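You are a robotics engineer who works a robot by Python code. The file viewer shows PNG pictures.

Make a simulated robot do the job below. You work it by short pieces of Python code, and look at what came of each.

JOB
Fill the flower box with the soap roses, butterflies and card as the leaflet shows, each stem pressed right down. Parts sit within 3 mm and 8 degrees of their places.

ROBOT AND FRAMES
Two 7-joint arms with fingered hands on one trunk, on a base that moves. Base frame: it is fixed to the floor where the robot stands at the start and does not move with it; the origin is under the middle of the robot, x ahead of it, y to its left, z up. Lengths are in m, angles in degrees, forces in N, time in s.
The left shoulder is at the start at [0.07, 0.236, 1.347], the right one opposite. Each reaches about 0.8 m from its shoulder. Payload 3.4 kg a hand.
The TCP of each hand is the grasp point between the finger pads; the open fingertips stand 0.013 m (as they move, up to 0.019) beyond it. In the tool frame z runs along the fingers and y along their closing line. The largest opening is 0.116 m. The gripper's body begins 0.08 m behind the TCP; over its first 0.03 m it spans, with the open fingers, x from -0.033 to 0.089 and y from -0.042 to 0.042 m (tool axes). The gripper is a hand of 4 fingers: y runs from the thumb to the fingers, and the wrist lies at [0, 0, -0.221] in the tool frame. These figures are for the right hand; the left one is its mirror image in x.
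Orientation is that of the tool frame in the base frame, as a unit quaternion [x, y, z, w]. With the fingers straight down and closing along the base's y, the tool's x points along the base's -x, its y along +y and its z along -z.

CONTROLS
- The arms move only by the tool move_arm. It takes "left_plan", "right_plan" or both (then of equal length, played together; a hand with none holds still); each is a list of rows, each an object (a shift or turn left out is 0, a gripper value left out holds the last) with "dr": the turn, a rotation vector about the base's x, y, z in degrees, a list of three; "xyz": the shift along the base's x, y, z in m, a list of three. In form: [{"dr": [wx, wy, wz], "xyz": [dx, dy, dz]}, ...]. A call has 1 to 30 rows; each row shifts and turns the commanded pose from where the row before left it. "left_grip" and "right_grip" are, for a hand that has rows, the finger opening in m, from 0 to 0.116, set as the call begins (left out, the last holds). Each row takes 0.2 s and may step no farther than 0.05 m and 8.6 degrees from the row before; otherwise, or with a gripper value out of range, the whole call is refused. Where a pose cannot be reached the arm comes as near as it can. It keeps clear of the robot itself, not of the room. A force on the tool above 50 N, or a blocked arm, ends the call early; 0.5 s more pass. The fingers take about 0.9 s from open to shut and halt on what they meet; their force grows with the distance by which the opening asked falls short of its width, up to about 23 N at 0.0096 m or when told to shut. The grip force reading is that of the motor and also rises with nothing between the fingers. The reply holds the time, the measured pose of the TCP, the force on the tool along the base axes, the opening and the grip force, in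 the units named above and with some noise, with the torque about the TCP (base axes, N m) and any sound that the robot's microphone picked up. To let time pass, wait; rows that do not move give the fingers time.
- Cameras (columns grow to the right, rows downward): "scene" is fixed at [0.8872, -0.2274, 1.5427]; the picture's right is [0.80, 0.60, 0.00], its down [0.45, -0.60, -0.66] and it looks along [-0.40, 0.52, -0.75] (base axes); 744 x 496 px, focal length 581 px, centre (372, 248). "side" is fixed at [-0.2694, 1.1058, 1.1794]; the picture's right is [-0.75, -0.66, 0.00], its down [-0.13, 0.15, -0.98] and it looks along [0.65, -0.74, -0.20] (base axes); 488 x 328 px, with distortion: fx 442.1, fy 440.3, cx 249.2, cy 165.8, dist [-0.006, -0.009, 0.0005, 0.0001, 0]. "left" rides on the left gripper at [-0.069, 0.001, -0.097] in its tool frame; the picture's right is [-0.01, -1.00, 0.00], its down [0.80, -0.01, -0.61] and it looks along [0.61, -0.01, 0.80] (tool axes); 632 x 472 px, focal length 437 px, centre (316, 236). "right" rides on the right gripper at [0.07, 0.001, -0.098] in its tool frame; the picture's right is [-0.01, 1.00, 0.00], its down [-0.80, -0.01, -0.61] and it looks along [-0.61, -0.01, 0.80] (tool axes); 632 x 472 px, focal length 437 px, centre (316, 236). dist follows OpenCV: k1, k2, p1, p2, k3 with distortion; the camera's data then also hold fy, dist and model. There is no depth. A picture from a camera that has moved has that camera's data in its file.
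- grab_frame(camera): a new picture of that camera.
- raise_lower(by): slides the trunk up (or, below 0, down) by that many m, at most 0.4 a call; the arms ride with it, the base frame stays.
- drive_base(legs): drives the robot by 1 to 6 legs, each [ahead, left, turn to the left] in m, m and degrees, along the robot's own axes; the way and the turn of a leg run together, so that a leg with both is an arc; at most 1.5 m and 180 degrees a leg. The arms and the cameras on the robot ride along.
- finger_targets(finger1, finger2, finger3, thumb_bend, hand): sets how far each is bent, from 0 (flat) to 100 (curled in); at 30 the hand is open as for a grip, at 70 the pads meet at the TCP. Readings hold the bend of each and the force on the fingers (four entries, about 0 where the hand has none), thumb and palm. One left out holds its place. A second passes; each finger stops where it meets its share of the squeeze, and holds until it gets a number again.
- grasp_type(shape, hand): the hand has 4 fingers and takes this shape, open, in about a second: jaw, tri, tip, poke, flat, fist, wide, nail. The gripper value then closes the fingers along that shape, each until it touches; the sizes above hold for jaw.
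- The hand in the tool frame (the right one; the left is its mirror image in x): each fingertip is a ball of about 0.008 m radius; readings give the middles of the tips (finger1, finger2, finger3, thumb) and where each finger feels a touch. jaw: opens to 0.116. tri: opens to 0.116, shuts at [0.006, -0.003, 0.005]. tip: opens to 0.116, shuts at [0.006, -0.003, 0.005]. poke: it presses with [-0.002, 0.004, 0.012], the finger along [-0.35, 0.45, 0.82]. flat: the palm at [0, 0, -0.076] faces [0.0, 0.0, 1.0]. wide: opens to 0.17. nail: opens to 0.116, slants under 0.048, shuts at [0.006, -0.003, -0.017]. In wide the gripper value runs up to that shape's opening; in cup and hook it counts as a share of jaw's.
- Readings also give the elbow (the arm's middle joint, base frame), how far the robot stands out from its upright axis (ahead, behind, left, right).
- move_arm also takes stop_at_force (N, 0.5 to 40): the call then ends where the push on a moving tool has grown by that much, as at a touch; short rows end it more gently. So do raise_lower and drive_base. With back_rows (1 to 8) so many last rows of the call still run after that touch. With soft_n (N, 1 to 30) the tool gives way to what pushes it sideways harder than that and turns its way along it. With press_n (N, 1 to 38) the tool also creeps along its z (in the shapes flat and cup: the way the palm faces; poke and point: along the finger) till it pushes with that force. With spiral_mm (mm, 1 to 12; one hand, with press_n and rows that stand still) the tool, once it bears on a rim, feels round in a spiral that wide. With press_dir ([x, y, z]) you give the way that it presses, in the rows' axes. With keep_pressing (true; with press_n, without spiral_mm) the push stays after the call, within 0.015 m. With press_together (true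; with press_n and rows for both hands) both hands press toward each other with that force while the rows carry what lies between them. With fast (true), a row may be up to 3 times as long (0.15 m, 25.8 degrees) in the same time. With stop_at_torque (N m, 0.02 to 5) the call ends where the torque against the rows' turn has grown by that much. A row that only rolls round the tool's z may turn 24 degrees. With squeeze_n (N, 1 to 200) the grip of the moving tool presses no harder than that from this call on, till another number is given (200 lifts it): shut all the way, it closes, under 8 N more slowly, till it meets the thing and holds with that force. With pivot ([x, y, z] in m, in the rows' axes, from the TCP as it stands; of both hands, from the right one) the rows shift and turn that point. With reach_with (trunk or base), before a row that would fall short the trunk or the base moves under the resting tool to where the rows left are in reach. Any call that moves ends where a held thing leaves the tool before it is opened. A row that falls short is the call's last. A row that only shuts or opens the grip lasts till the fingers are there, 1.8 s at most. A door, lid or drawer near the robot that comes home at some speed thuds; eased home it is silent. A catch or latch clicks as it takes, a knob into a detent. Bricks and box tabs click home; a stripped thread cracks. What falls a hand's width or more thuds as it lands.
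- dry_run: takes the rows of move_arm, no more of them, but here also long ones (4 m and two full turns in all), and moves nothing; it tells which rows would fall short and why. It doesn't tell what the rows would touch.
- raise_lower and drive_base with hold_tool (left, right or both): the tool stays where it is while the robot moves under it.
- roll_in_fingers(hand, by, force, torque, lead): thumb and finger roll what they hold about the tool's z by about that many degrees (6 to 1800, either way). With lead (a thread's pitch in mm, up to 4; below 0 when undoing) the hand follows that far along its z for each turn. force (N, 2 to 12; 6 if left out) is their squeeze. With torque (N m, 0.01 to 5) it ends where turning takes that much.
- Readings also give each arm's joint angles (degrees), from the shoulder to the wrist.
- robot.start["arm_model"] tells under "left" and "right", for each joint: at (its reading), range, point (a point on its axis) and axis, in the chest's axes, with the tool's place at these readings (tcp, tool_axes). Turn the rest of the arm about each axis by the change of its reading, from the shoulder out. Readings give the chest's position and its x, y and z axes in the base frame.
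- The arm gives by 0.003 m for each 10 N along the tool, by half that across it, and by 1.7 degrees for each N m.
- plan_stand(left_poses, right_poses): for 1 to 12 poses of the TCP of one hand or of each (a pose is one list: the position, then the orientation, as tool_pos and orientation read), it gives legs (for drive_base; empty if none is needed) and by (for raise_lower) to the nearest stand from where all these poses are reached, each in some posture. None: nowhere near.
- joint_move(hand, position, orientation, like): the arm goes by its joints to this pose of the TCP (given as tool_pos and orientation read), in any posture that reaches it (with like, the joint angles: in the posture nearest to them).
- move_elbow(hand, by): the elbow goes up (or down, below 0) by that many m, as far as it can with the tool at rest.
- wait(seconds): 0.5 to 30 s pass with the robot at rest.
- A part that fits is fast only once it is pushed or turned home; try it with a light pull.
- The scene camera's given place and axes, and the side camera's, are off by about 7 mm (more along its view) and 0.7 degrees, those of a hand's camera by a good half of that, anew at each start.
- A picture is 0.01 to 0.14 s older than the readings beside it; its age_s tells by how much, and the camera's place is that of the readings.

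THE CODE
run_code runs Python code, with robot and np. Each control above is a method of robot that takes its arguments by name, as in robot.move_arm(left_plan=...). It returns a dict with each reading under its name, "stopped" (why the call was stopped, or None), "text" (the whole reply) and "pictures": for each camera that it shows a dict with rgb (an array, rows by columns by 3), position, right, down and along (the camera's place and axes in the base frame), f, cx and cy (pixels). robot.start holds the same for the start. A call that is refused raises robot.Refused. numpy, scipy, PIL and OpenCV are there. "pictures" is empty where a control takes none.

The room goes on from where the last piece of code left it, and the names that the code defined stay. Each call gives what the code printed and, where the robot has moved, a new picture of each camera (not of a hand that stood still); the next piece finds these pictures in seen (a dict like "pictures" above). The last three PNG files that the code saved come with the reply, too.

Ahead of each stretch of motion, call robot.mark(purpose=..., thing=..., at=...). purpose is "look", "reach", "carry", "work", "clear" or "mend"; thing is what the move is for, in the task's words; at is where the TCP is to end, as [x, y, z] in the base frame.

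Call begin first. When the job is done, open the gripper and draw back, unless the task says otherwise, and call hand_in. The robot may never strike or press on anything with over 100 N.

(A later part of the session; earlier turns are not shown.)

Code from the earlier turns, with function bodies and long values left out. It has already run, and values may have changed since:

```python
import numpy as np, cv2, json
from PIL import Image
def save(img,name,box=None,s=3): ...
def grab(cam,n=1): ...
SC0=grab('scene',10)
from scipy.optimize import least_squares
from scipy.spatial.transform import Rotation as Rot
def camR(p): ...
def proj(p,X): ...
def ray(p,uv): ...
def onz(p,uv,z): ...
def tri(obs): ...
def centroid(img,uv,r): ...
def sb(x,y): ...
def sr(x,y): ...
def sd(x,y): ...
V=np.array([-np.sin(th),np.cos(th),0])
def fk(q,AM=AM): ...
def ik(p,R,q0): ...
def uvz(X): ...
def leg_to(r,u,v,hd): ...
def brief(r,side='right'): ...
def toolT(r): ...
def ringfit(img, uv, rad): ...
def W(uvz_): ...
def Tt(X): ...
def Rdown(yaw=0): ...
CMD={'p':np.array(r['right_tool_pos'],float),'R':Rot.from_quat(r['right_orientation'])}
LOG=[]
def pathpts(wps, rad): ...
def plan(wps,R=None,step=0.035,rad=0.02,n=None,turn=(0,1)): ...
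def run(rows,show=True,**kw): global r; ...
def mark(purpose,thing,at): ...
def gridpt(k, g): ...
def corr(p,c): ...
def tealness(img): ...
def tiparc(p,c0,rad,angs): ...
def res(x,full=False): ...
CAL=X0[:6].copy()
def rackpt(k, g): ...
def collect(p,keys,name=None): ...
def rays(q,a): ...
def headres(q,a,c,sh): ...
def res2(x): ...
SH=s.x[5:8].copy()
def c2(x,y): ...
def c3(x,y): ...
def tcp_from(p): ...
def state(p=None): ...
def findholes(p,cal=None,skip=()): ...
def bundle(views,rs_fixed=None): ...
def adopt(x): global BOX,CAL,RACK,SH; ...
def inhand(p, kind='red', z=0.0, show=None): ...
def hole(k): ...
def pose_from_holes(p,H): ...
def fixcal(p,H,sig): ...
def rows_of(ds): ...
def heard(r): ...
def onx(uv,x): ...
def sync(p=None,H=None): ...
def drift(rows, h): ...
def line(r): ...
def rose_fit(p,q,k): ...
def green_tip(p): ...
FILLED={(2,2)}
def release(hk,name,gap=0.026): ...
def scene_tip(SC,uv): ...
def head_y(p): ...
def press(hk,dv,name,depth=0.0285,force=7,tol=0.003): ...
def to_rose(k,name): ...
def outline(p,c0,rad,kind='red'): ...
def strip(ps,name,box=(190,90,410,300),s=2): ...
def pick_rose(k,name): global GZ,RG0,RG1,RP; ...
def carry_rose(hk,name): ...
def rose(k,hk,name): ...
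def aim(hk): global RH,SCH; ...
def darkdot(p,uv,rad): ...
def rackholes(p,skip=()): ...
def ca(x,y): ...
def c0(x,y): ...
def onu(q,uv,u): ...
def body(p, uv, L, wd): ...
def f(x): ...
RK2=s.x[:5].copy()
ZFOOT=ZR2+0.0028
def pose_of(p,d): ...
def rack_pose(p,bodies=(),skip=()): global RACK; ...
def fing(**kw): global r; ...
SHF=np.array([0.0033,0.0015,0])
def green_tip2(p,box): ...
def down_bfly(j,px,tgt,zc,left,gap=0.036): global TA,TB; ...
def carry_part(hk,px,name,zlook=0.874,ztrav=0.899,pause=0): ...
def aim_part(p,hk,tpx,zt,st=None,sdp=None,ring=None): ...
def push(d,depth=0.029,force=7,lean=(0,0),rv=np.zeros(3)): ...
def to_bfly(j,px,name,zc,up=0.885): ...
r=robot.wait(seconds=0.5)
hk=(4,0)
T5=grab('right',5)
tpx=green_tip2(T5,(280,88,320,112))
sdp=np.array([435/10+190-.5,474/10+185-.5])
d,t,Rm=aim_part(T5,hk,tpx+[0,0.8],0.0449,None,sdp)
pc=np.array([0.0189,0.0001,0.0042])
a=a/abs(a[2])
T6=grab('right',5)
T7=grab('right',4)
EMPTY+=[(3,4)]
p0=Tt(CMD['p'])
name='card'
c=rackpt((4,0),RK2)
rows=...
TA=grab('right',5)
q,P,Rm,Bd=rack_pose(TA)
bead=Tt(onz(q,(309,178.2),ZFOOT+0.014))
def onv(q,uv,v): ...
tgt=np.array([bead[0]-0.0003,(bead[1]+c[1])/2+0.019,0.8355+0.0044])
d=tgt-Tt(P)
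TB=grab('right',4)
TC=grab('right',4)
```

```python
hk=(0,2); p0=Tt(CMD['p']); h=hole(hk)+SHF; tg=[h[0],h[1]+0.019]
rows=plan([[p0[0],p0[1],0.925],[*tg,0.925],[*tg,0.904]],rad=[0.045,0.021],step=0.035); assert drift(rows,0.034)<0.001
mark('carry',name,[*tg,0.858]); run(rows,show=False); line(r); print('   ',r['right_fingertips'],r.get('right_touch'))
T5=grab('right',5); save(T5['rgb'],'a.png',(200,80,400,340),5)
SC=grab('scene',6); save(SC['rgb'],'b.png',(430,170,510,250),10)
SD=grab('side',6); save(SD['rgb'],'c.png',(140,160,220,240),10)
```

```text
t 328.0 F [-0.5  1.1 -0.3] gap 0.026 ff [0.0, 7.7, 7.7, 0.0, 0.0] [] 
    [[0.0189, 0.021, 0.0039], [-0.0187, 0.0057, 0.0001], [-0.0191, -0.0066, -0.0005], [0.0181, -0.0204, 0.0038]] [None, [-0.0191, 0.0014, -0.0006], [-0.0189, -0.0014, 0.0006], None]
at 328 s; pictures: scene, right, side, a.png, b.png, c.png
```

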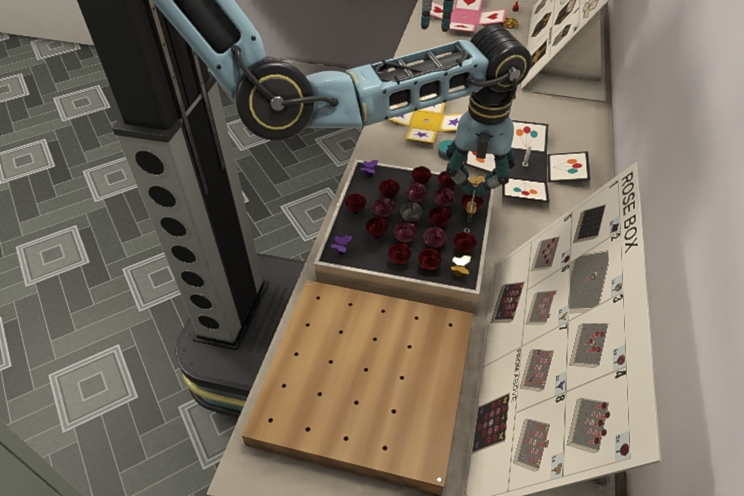

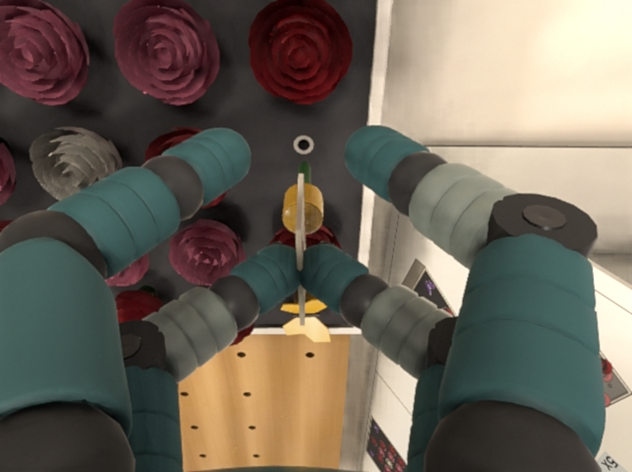

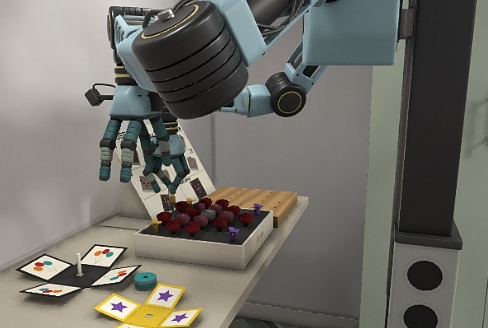

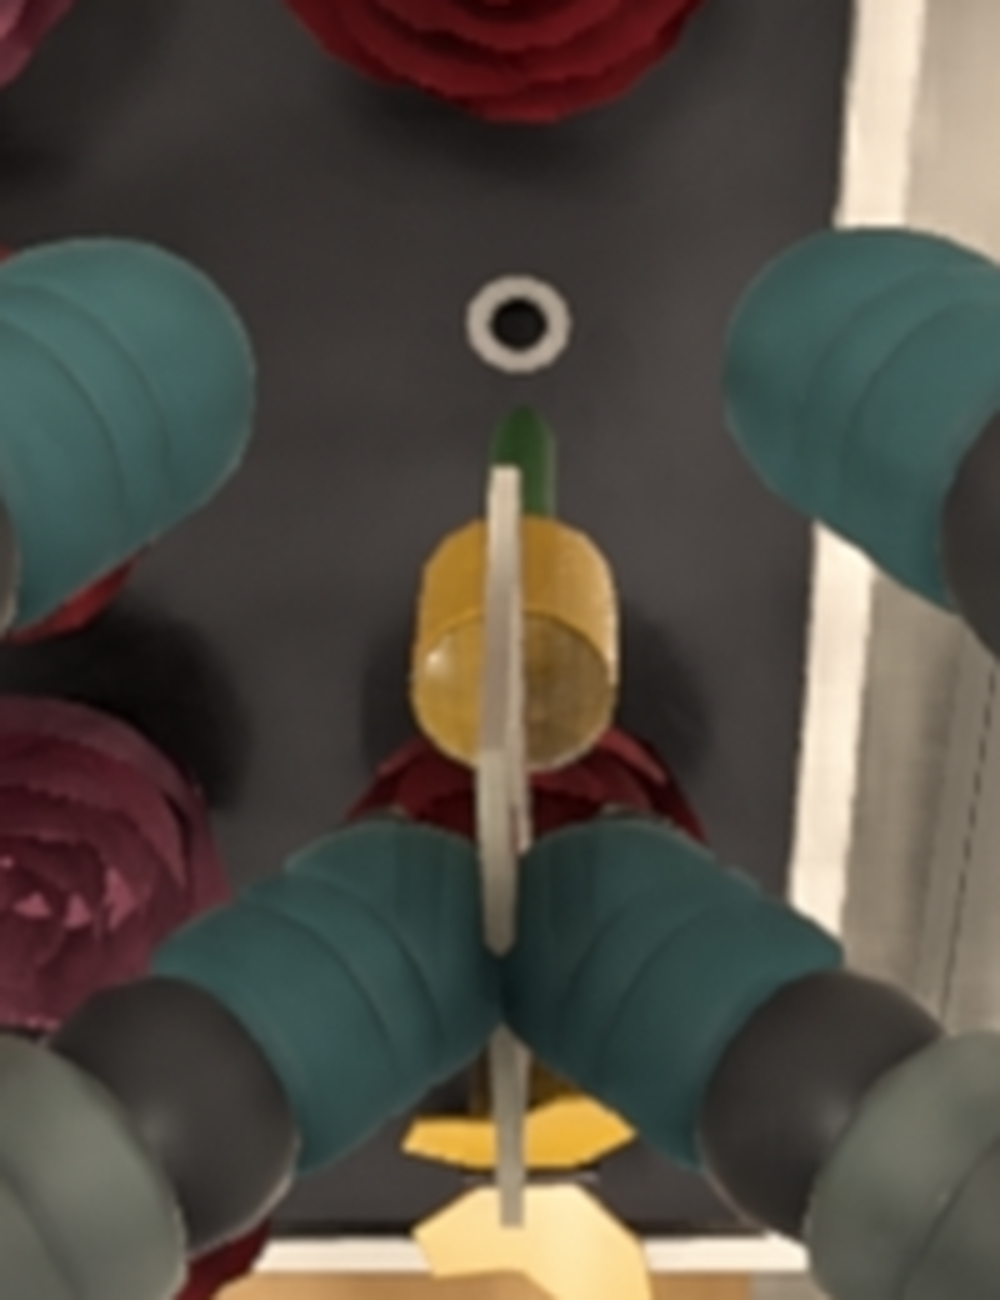

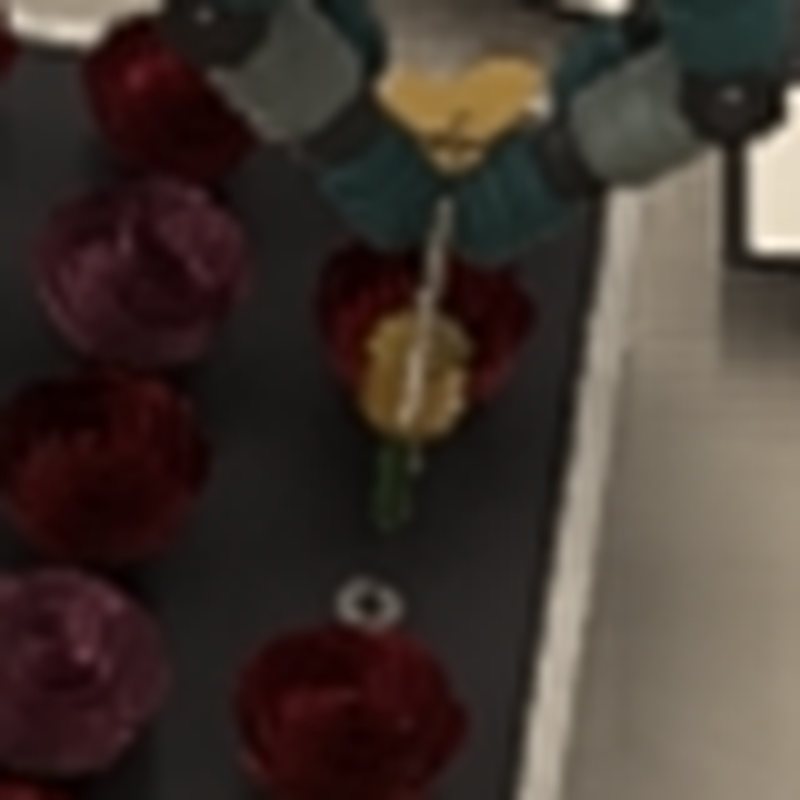

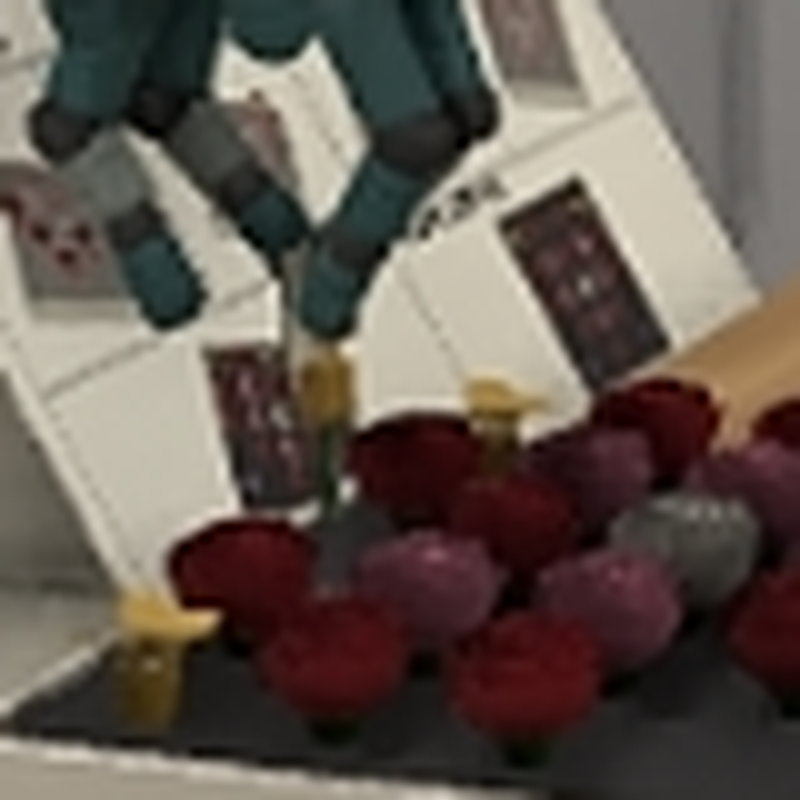

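```python
tpx=green_tip2(T5,(290,156,320,173)); print(tpx)
st=np.array([390/10+430-.5,536/10+170-.5])
d,t,Rm=aim_part(T5,hk,tpx,0.0748,st,None)
assert np.linalg.norm(d[:2])<0.004
pc=np.array([-0.019,-0.0002,0.0]); a=Tt(Rm@(t-pc)); a=a/abs(a[2]); print(a)
mark('work',name+' (press the stem down)',Tt(CMD['p'])+d-[0,0,0.029])
push(d+[-0.0003,0,0],lean=tuple(a[:2]*0.026))
T6=grab('right',5); save(T6['rgb'],'a.png',(200,100,400,360),4)
SC=grab('scene',6); save(SC['rgb'],'b.png',(430,170,510,250),10)
```

```text
[304.07917653 160.95      ]
   ring [303.2 144.3] shift [-3.6  0.6 -0.2] tip in hand [-19.9  -0.1  75. ] to go [ -0.8  -0.2 -17.5] res [-0.1 -0.  -0.1  0.7 -0.3  0.2 -0.7 -0.3] tilt/yaw [0.1 0.1 0.4]
[-0.00138365 -0.01048225 -1.        ]
t 331.5 uvz [0.7174 0.1549 0.8558] rot [ -0.12  -0.03 -89.56] F(uvz) [-1.4  2.2  0.9] T [-0.03, 0.02, -0.07] gap 0.026 grip 7.5 ff [0.1, 7.2, 8.2, 0.0, 0.0, 0.0] stop stopped in row 15 (right hand): the force on the tool changed by as much as was asked; the commanded pose now lies on the row's line, as far along as the tool got
   >> right joints allow a turn about the tool's z of: [120.0, -230.0]
   >> heard: snap
   >> stopped in row 15 (right hand): the force on the tool changed by as much as was asked; the commanded pose now lies on the row's line, as far along as the tool got
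   cmd [0.7174 0.1549 0.8558] elbow [ 0.47 -0.01  1.12] q [29.0, 6.5, -39.7, 65.8, 24.0, -85.9, 31.6]
   t 331.5 F [-1.4  2.2  0.9] gap 0.026 ff [0.1, 7.2, 8.2, 0.0, 0.0] ['heard: snap'] stopped in row 15 (right hand): the force on the tool change
[[0.0189, 0.021, 0.0039], [-0.0192, 0.0065, -0.0012], [-0.019, -0.0064, -0.0006], [0.0181, -0.0204, 0.0038]] [None, [-0.0189, -0.0002, -0.0007], [-0.0186, -0.0009, -0.0007], None]
at 331 s; pictures: scene, right, side, a.png, b.png
```

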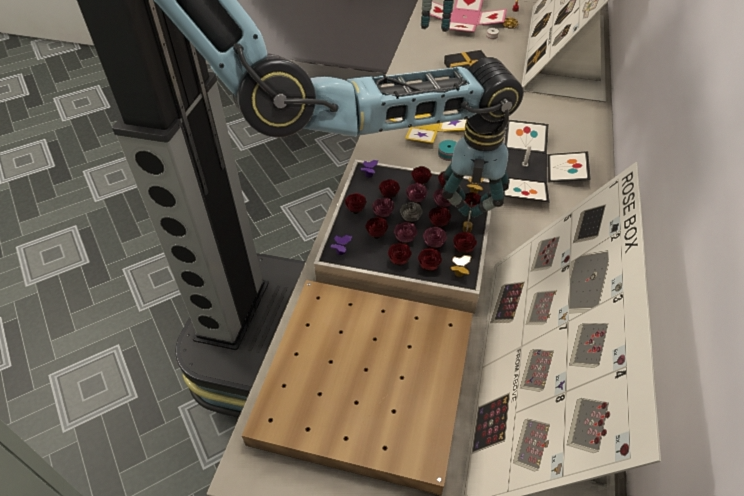

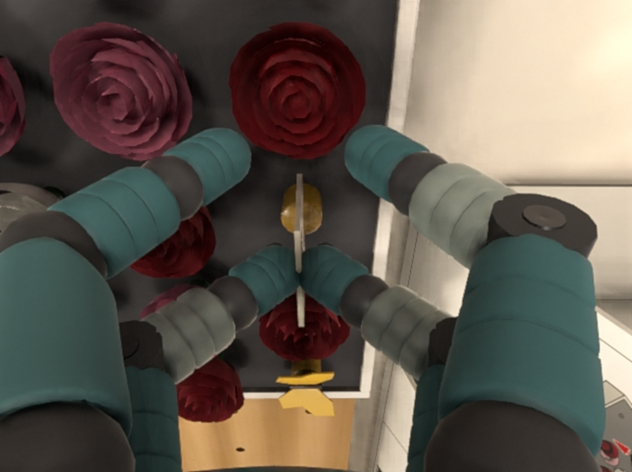

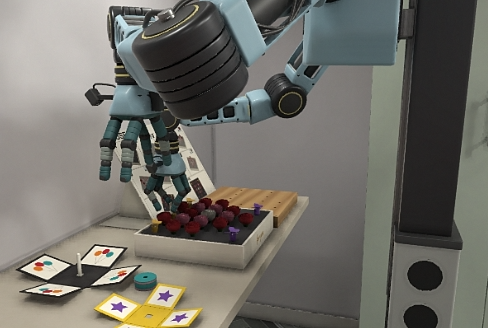

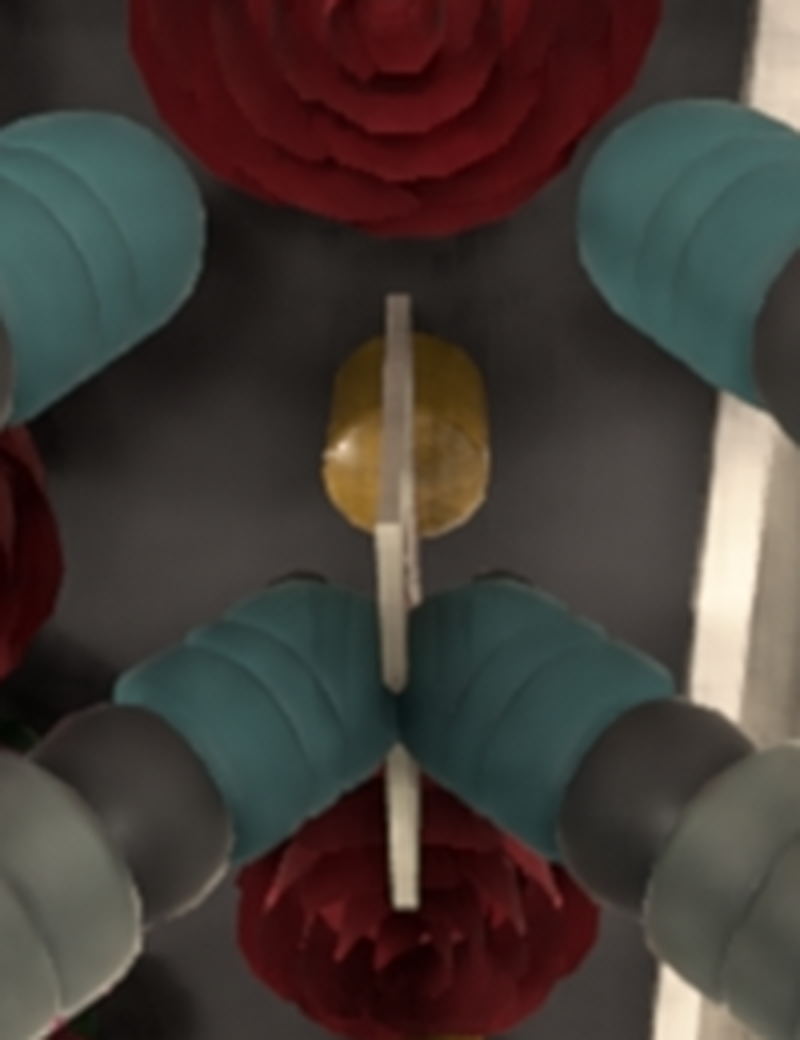

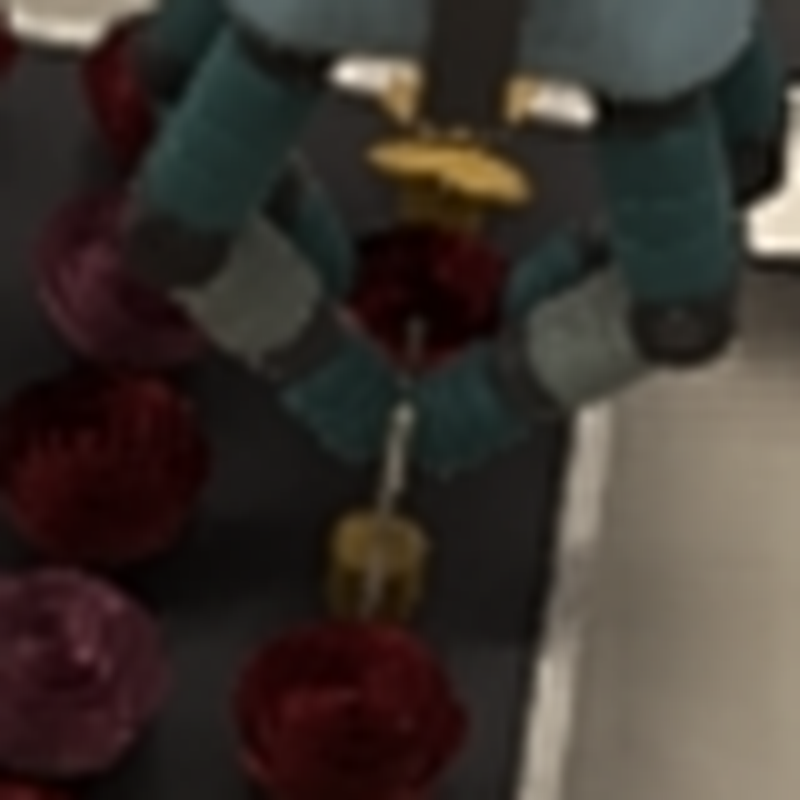

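```python
p0=Tt(CMD['p']); end=[0.505,0.125,0.98]; mark('clear',name,end)
fing(finger2=62,finger3=62); assert not heard(r)
T7=grab('right',4); sync(); p0=Tt(CMD['p'])
rows=plan([[p0[0],p0[1],0.92],end],Rdown(0),rad=0.025,step=0.04,turn=(0.15,1),n=18)
print(drift(rows,0.025),max(np.linalg.norm(q['dr']) for q in rows))
d=robot.dry_run(right_plan=rows); print(d['text'])
if d['text'].startswith('every row is in reach'):
    run(rows[:4],show=False); line(r); assert not heard(r)
    run(rows[4:],right_grip=0.116); line(r)
    F1=grab('right',8); save(F1['rgb'][::-1,::-1],'a.png',None,2.2)
    SC=grab('scene',8); save(SC['rgb'],'b.png',(300,145,510,315),6)
    SD=grab('side',8); save(SD['rgb'],'c.png',(125,180,285,280),9)
```

```text
t 332.8 F [-0.5  0.4  0.5] gap 0.026 ff [0.1, 0.0, 0.0, 0.0, 0.1] [] 
   bend [61.0, 62.0, 62.0, 61.0] tips [[18.9, 21.0, 3.9], [-19.0, 19.9, 4.0], [-19.7, -20.4, 4.5], [18.1, -20.4, 3.8]] touch None
1.1595166476991116e-06 8.3078918125114
every row is in reach
right fingertips at the last pose, as now bent (base frame): [[0.382, 0.328, 0.975], [0.417, 0.343, 0.975], [0.434, 0.306, 0.975], [0.4, 0.291, 0.975]]
   t 334.3 F [ 0.1  1.4 -0.5] gap 0.026 ff [0.0, 0.0, 0.0, 0.0, 0.1] [] 
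t 337.6 uvz [0.502  0.1244 0.9777] rot [-0.31 -0.18  0.34] F(uvz) [-0.3 -0.4  0.2] T [0.0, 0.0, -0.02] gap 0.1155 grip 0.0 ff [0.0, 0.0, 0.1, 0.0, 0.0, 0.1] stop None
   >> right joints allow a turn about the tool's z of: [200.0, -180.0]
   cmd [0.505 0.125 0.98 ] elbow [ 0.4  -0.17  1.14] q [17.5, 42.4, -56.8, 135.1, 39.3, -103.3, -20.3]
   t 337.6 F [-0.3 -0.4  0.2] gap 0.1155 ff [0.0, 0.0, 0.1, 0.0, 0.0] []
at 338 s; pictures: scene, right, side, a.png, b.png, c.png
```

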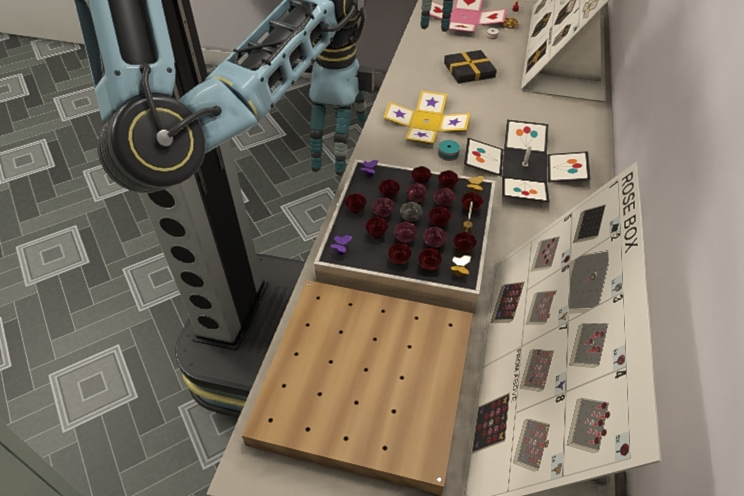

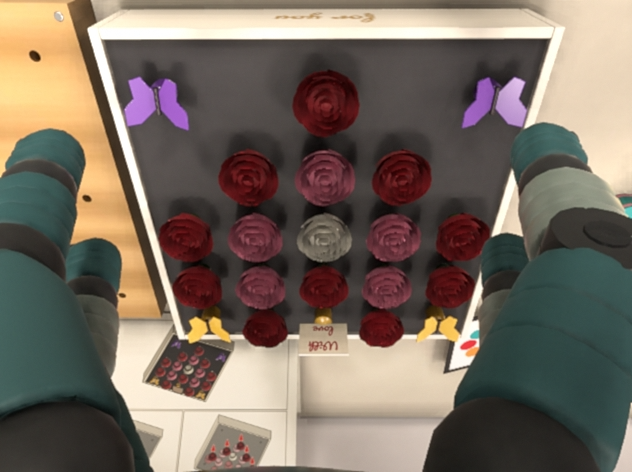

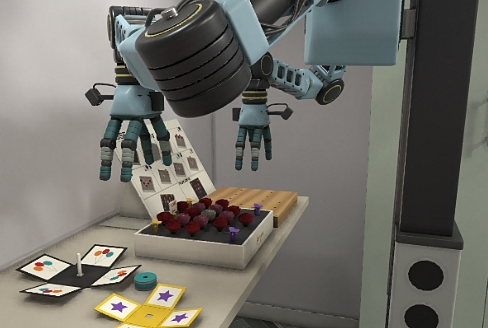

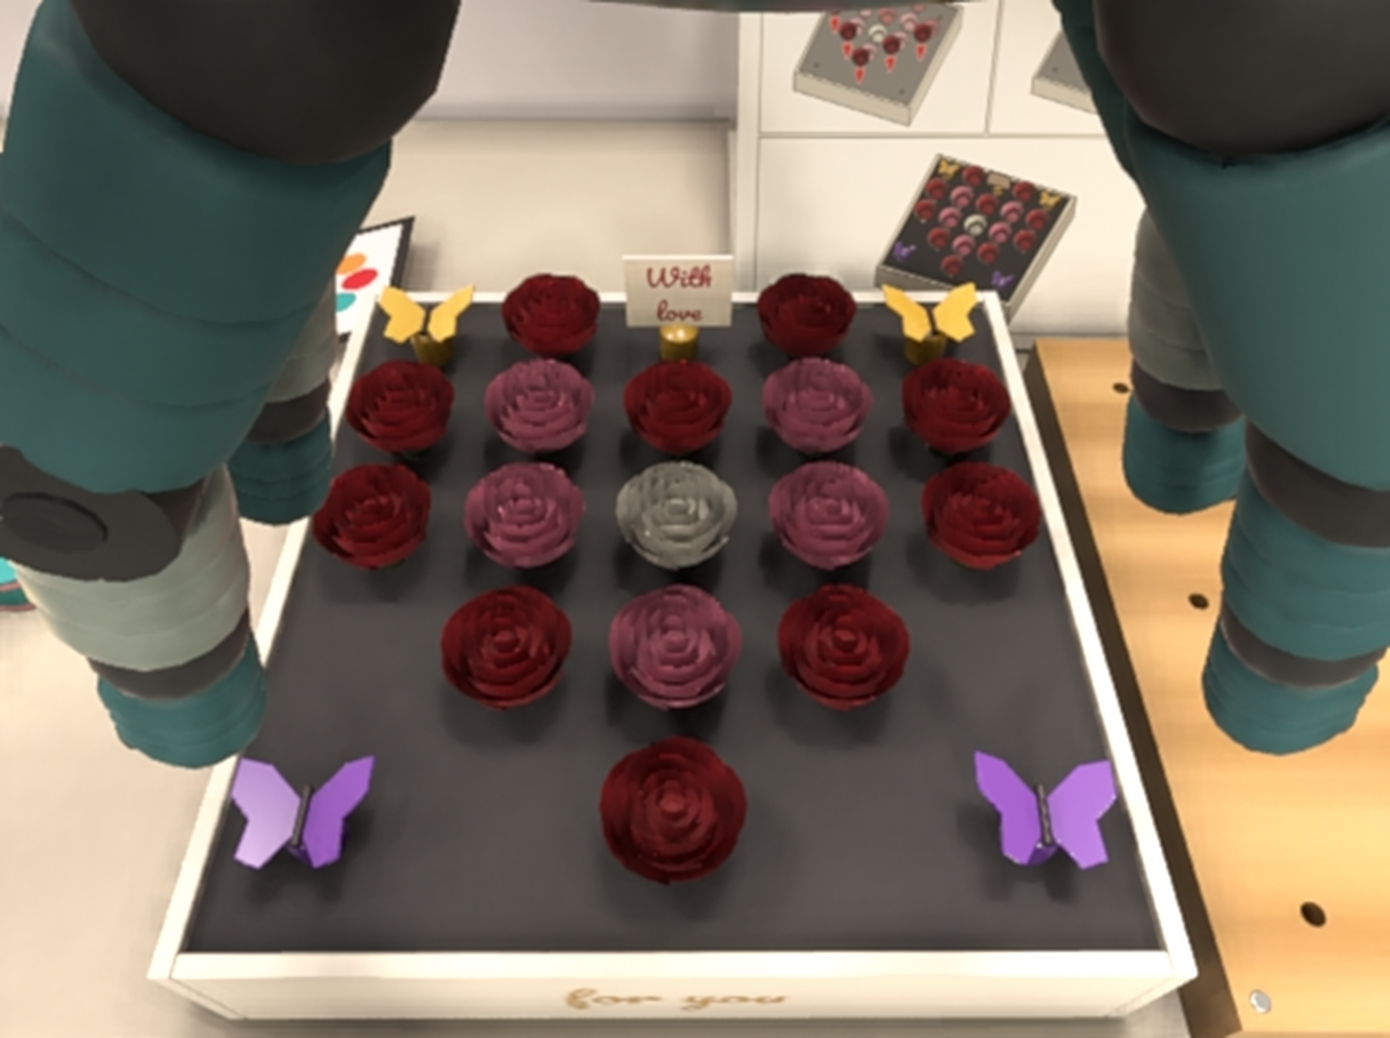

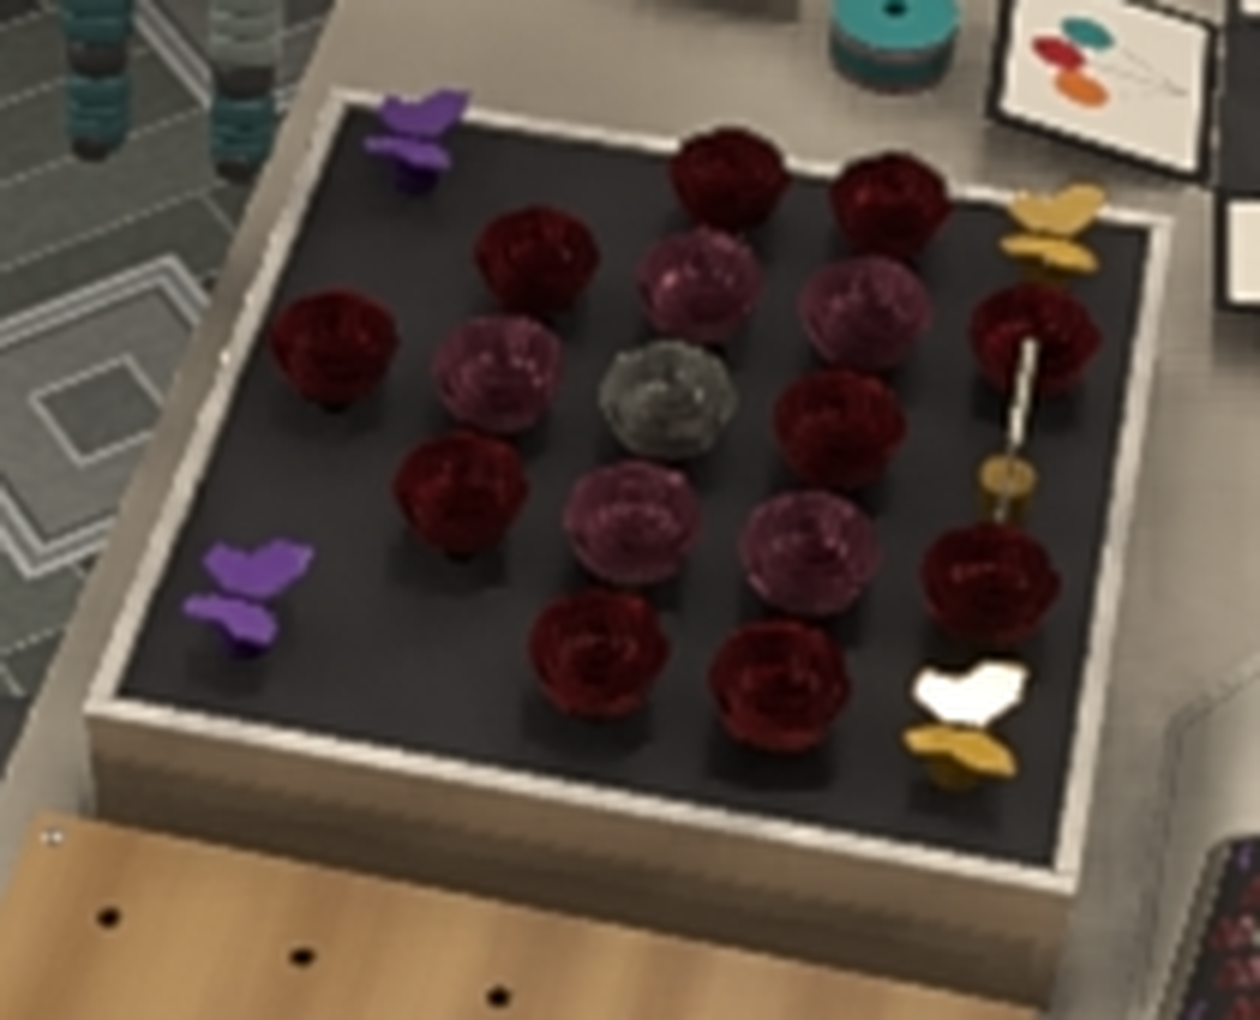

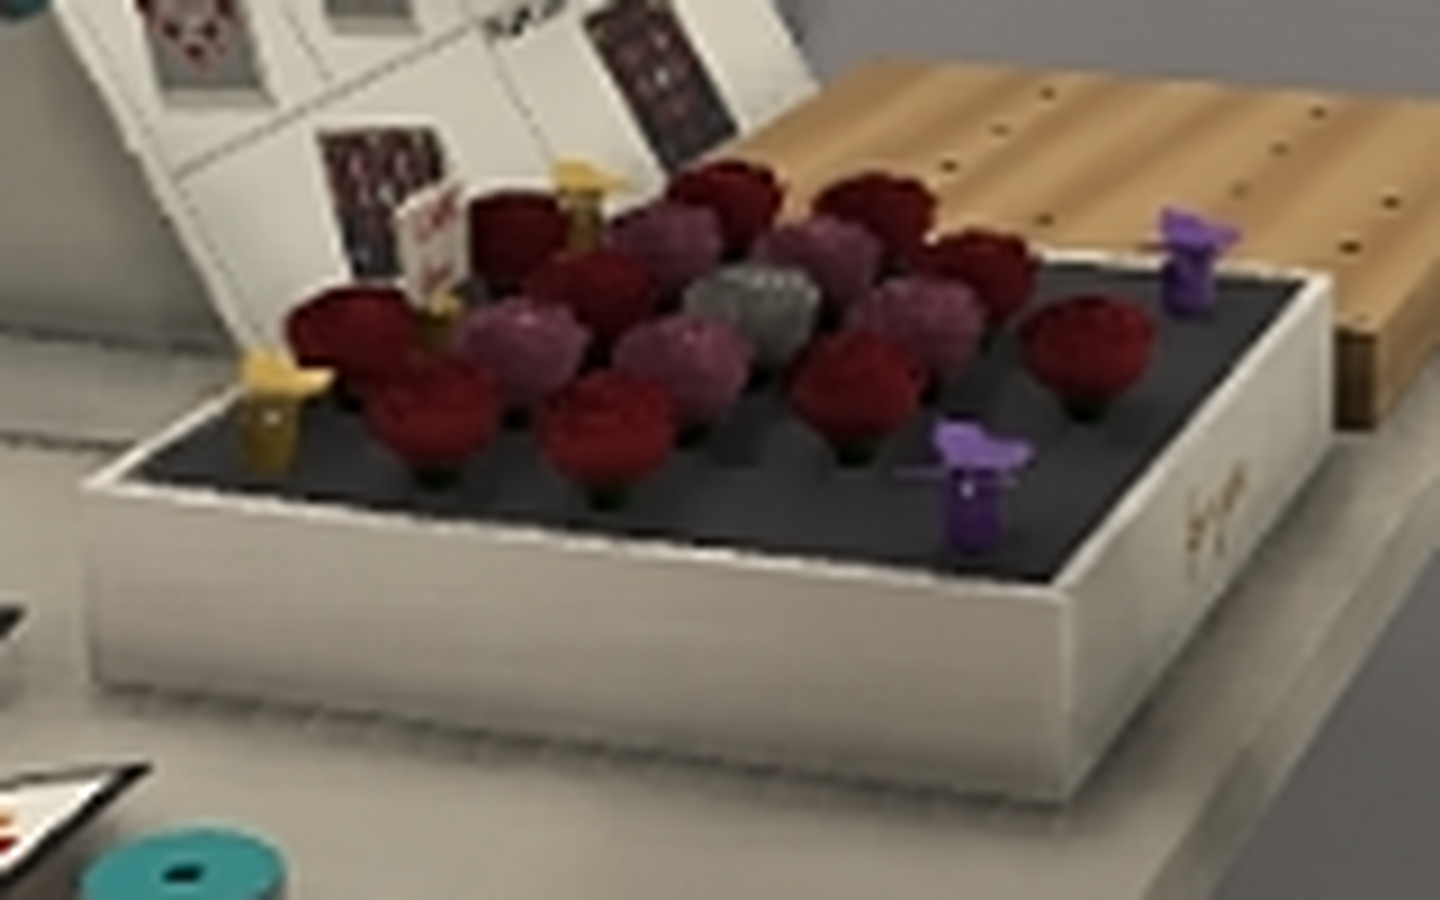

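```python
from collections import Counter
print(Counter(h_ for x in LOG for h_ in heard(x)), [x['time_s'] for x in LOG if 'pop' in str(heard(x))], [x['time_s'] for x in LOG if 'leant' in x['text']])
q=corr(F1,CAL); shb=np.array([0.8375,SH[1],SH[2]]); E={}
for k in sorted(FILLED):
    if k in [(0,0),(0,4),(4,0),(4,4),(2,2)]: continue
    X=W([*hole(k)[:2],0.834]); uv=proj(q,X)[0]; dd=(X-q['position'])@q['along']
    a=outline(F1,uv,0.0182*437/dd,'redfoam')
    t=least_squares(lambda c:headres(q,a,c,shb)*1000,hole(k)[:2],loss='cauchy',f_scale=0.4,x_scale=.001); E[k]=(t.x-hole(k)[:2])*1000
m=np.median(list(E.values()),0); print('common camera offset',m.round(1)); print({k:(v-m).round(1).tolist() for k,v in E.items()})
def cf(x,y): return np.array([631-(x/2.2-.5),471-(y/2.2-.5)])
for n,k,a,b,z in [('yellow L',(0,0),(376,287),(473,285),0.8345),('yellow R',(0,4),(884,286),(975,283),0.8345),('purple L',(4,0),(241,758),(374,756),0.8345),('purple R',(4,4),(975,752),(1112,762),0.8345),('card',(0,2),(623,256),(733,256),0.860)]:
    A_,B_=Tt(onz(q,cf(*a),z)),Tt(onz(q,cf(*b),z)); e=A_-B_
    print(n,'yaw',round(np.degrees(np.arctan2(-e[0],e[1])),1),'span',round(np.linalg.norm(e)*1000,1),'mid',(((A_+B_)/2-hole(k))[:2]*1000-m).round(1))
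dif=np.abs(SC['frgb']-SC0['frgb']).mean(2); save(np.clip(np.dstack([dif*4]*3),0,255).astype(np.uint8),'a.png',None,1.5)
```

```text
Counter({'heard: snap': 22, 'heard: pop': 1}) [31.7] []
common camera offset [0.2 1.5]
{(0, 1): [0.5, -0.2], (0, 3): [0.4, -0.3], (1, 0): [0.1, 0.2], (1, 1): [0.1, 0.0], (1, 2): [0.0, 0.0], (1, 3): [0.1, 0.1], (1, 4): [-0.4, -0.4], (2, 0): [0.4, -0.3], (2, 1): [-0.3, 0.1], (2, 3): [-0.1, -0.2], (2, 4): [-0.2, -0.3], (3, 1): [0.1, 0.1], (3, 2): [-0.3, 0.2], (3, 3): [-0.2, -0.0], (4, 2): [-0.2, 0.1]}
yellow L yaw 1.6 span 38.3 mid [16.8  2.8]
yellow R yaw 2.7 span 36.4 mid [16.7 -1.4]
purple L yaw 0.8 span 35.9 mid [15.2  1.4]
purple R yaw -4.7 span 36.6 mid [14.4 -2. ]
card yaw -0.2 span 40.2 mid [ 1.7 -0.2]
at 338 s; pictures: a.png
```

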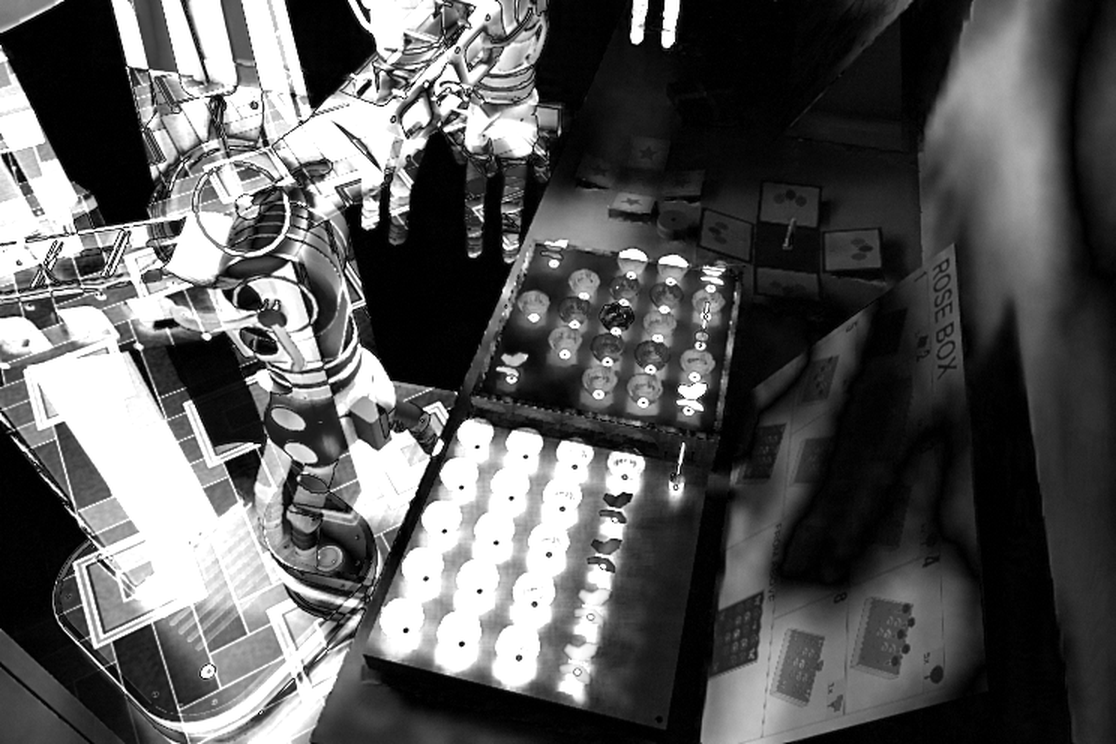

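```python
# wing outline (u, v, z over the bead's foot), as triangulated in the rack
wing=np.array([[-5.5,1.3,17.2],[-13.3,7.4,19],[-9.7,13,20],[-0.5,12.6,19.5],[5,17.4,22.7],[15.3,17.5,22.7],[15,9.6,19.4],[5.5,1.3,17.2]])/1000
def edgepts(p,uv,rad,kind):
    x0,y0=int(uv[0]-rad),int(uv[1]-rad); f=cv2.resize(p['frgb'][y0:y0+2*rad,x0:x0+2*rad].astype(np.float32),None,fx=4,fy=4,interpolation=cv2.INTER_CUBIC)
    m=((f[...,2]-f[...,1]>22)&(f[...,2]>125)) if kind=='p' else ((f[...,0]-f[...,2]>85)&(f[...,0]>205)&(f[...,1]>150))
    cs,_=cv2.findContours(m.astype(np.uint8),cv2.RETR_EXTERNAL,cv2.CHAIN_APPROX_NONE); cs=sorted(cs,key=cv2.contourArea)[-2:]
    return (np.vstack([c[:,0] for c in cs])[::3]+.5)/4-.5+[x0,y0]
def polyfit_b(q,E_,x0,z):
    def poly(x):
        Rz=Rot.from_euler('z',x[2],degrees=True); return [proj(q,np.array([W(Rz.apply(w*[1,s_,1])+[x[0],x[1],z]) for w in wing])) for s_ in (1,-1)]
    def f(x):
        dmin=np.full(len(E_),1e9)
        for P_ in poly(x):
            for a,b in zip(P_,np.roll(P_,-1,0)):
                t_=np.clip((E_-a)@(b-a)/((b-a)@(b-a)),0,1); dmin=np.minimum(dmin,np.linalg.norm(E_-a-t_[:,None]*(b-a),axis=1))
        return dmin
    s_=least_squares(f,x0,loss='cauchy',f_scale=0.7,x_scale=[.001,.001,1]); return s_.x,np.median(s_.fun),poly(s_.x)
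tiles=[]
for k,kind in [((0,0),'y'),((0,4),'y'),((4,0),'p'),((4,4),'p')]:
    h=hole(k)[:2]+m/1000; X=W([h[0],h[1],0.832]); uv=proj(q,X)[0]; rad=int(0.024*437/((X-q['position'])@q['along']))
    E_=edgepts(F1,uv,rad,kind); x,e,pl=polyfit_b(q,E_,[h[0],h[1],0],0.8125)
    print(k,'off',((x[:2]-h)*1000).round(1),'yaw',round(x[2],1),'fit px',round(e,2))
    x0,y0=int(uv[0]-rad),int(uv[1]-rad); sc_=400/(2*rad); im=cv2.resize(F1['rgb'][y0:y0+2*rad,x0:x0+2*rad],(400,400),interpolation=cv2.INTER_CUBIC)
    for P_ in pl: cv2.polylines(im,[np.round((P_-[x0,y0]+.5)*sc_-.5).astype(np.int32)],True,(0,255,0),1)
    tiles.append(im[::-1,::-1])
Image.fromarray(np.hstack(tiles)).save('a.png')
```

```text
(0, 0) off [1.1 0.8] yaw 0.2 fit px 0.31
(0, 4) off [ 0.7 -1.2] yaw 2.2 fit px 0.25
(4, 0) off [-0.8  1. ] yaw 0.8 fit px 0.46
(4, 4) off [-1.1 -0.6] yaw -4.3 fit px 0.46
at 338 s; pictures: a.png
```

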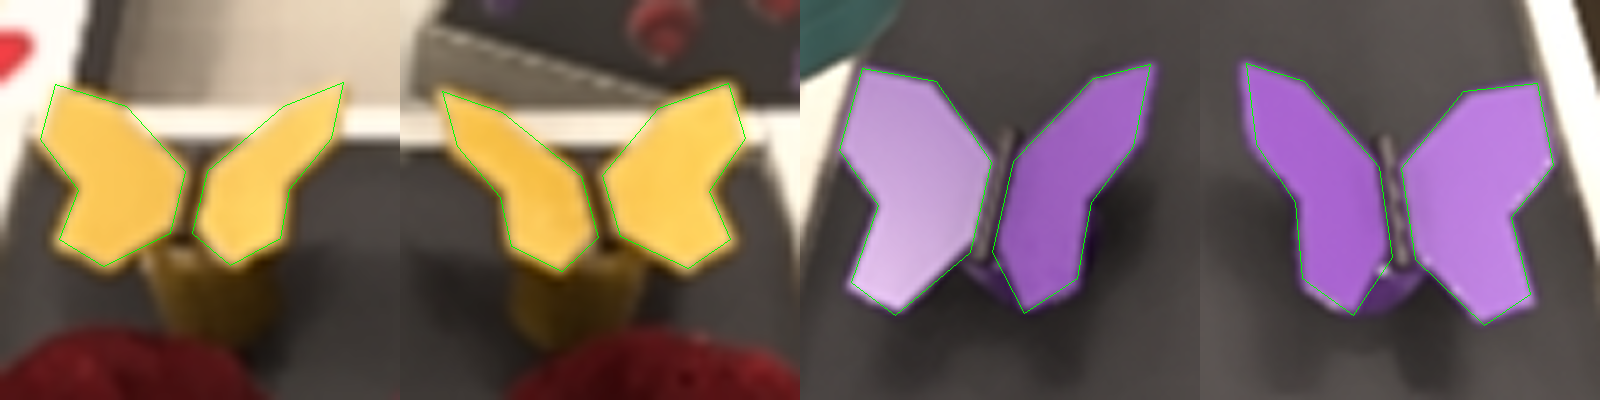

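```python
from PIL import Image
for c in ["scene","right"]:
    r = robot.grab_frame(camera=c)
    p = r["pictures"][c]
    im = Image.fromarray(np.asarray(p["rgb"]).astype(np.uint8))
    im = im.resize((im.width*2, im.height*2), Image.LANCZOS)
    im.save(f"final_{c}.png")
print(r["text"][:1500])
```

```text
taken
at 338 s; pictures: final_scene.png, final_right.png
```

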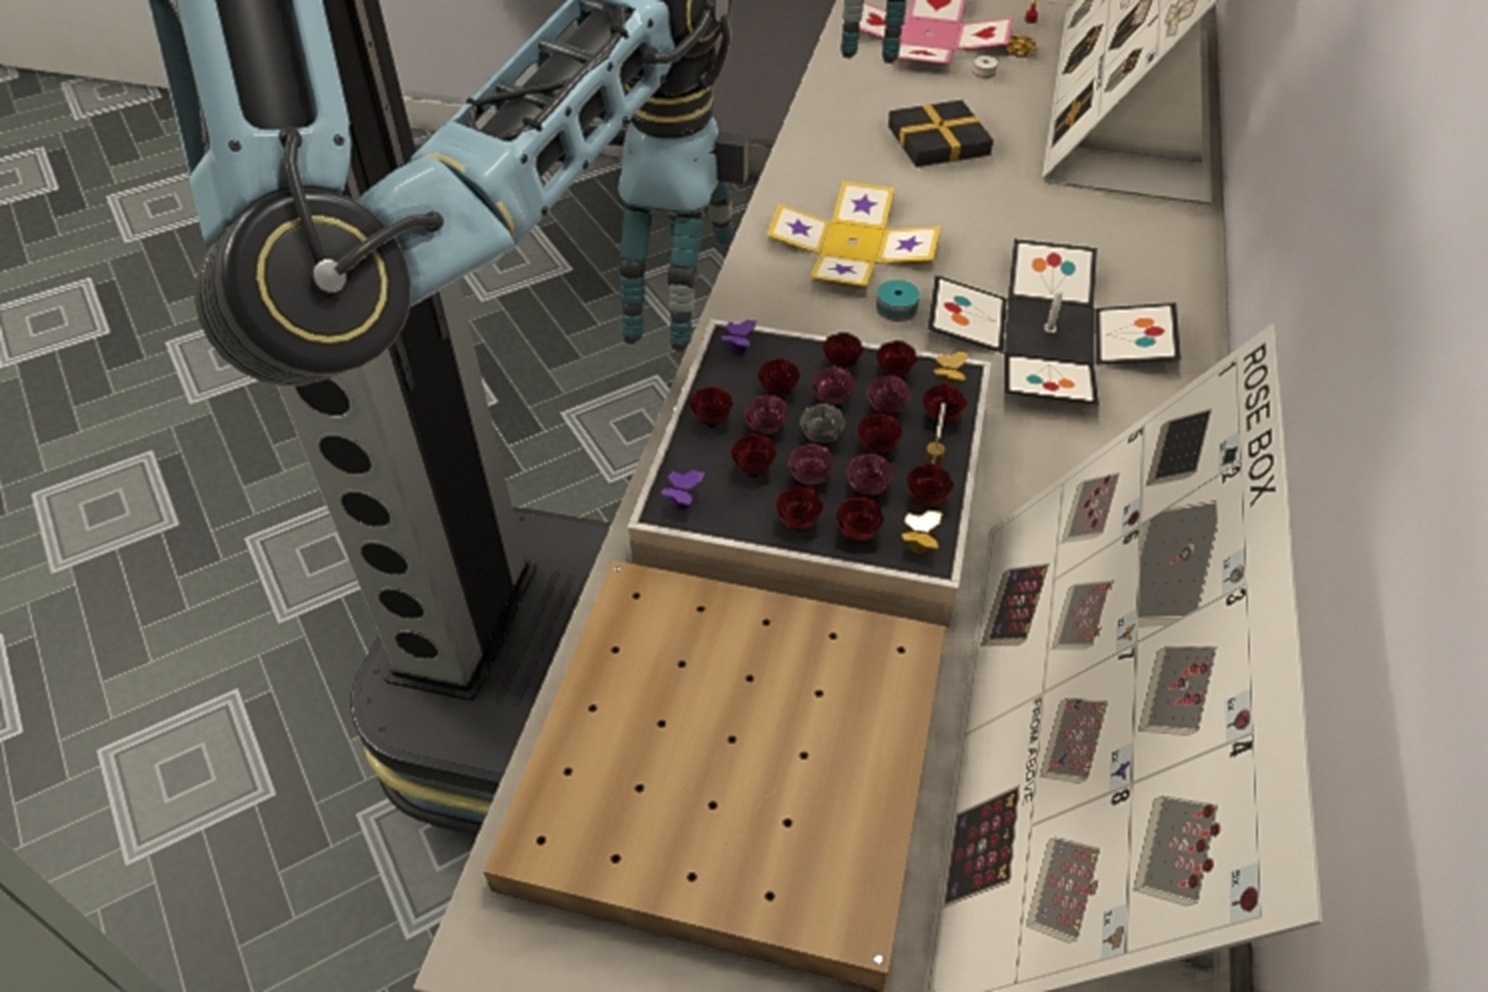

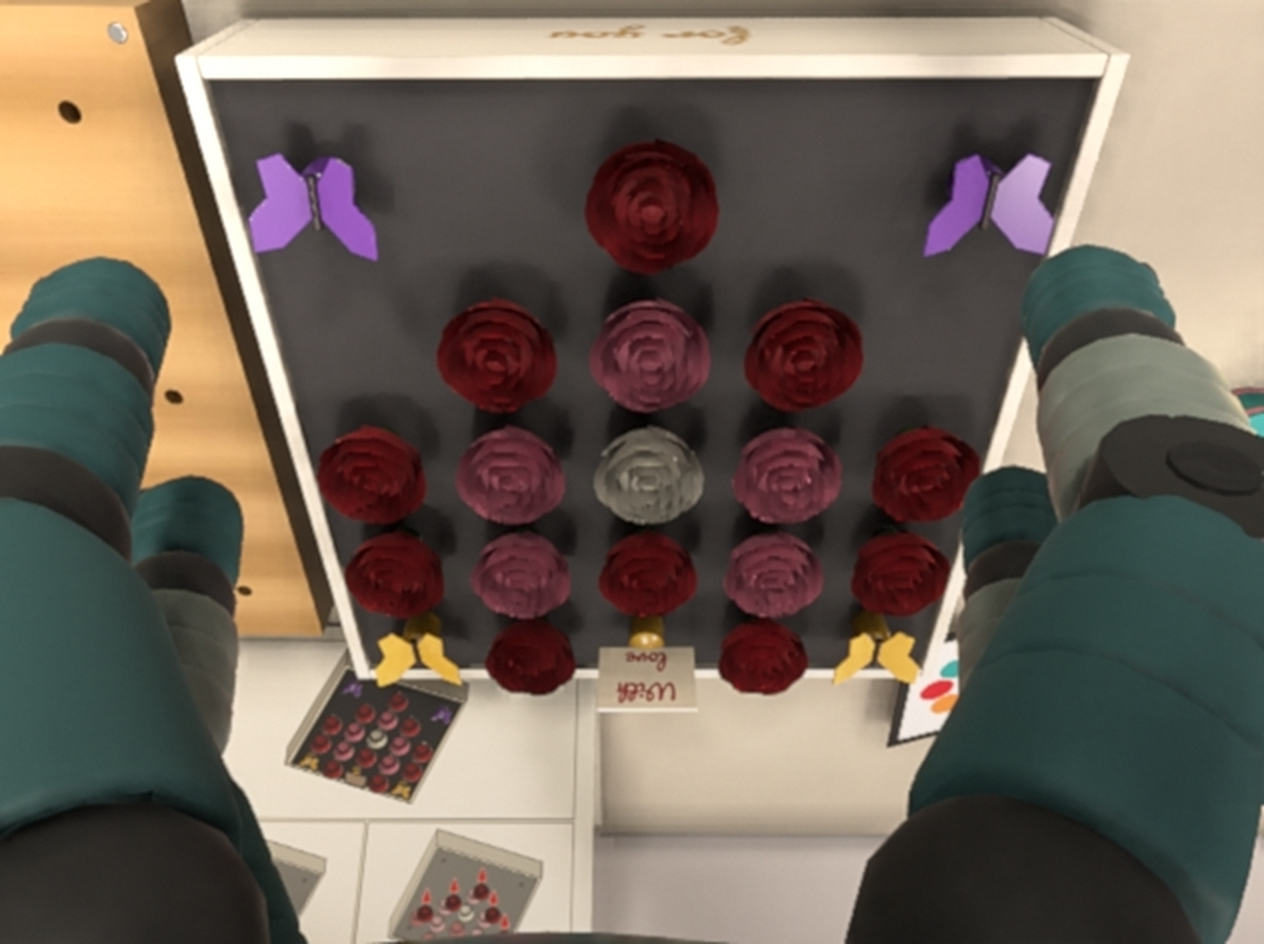

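Request:
hand_in()

```text
Handed in.
```

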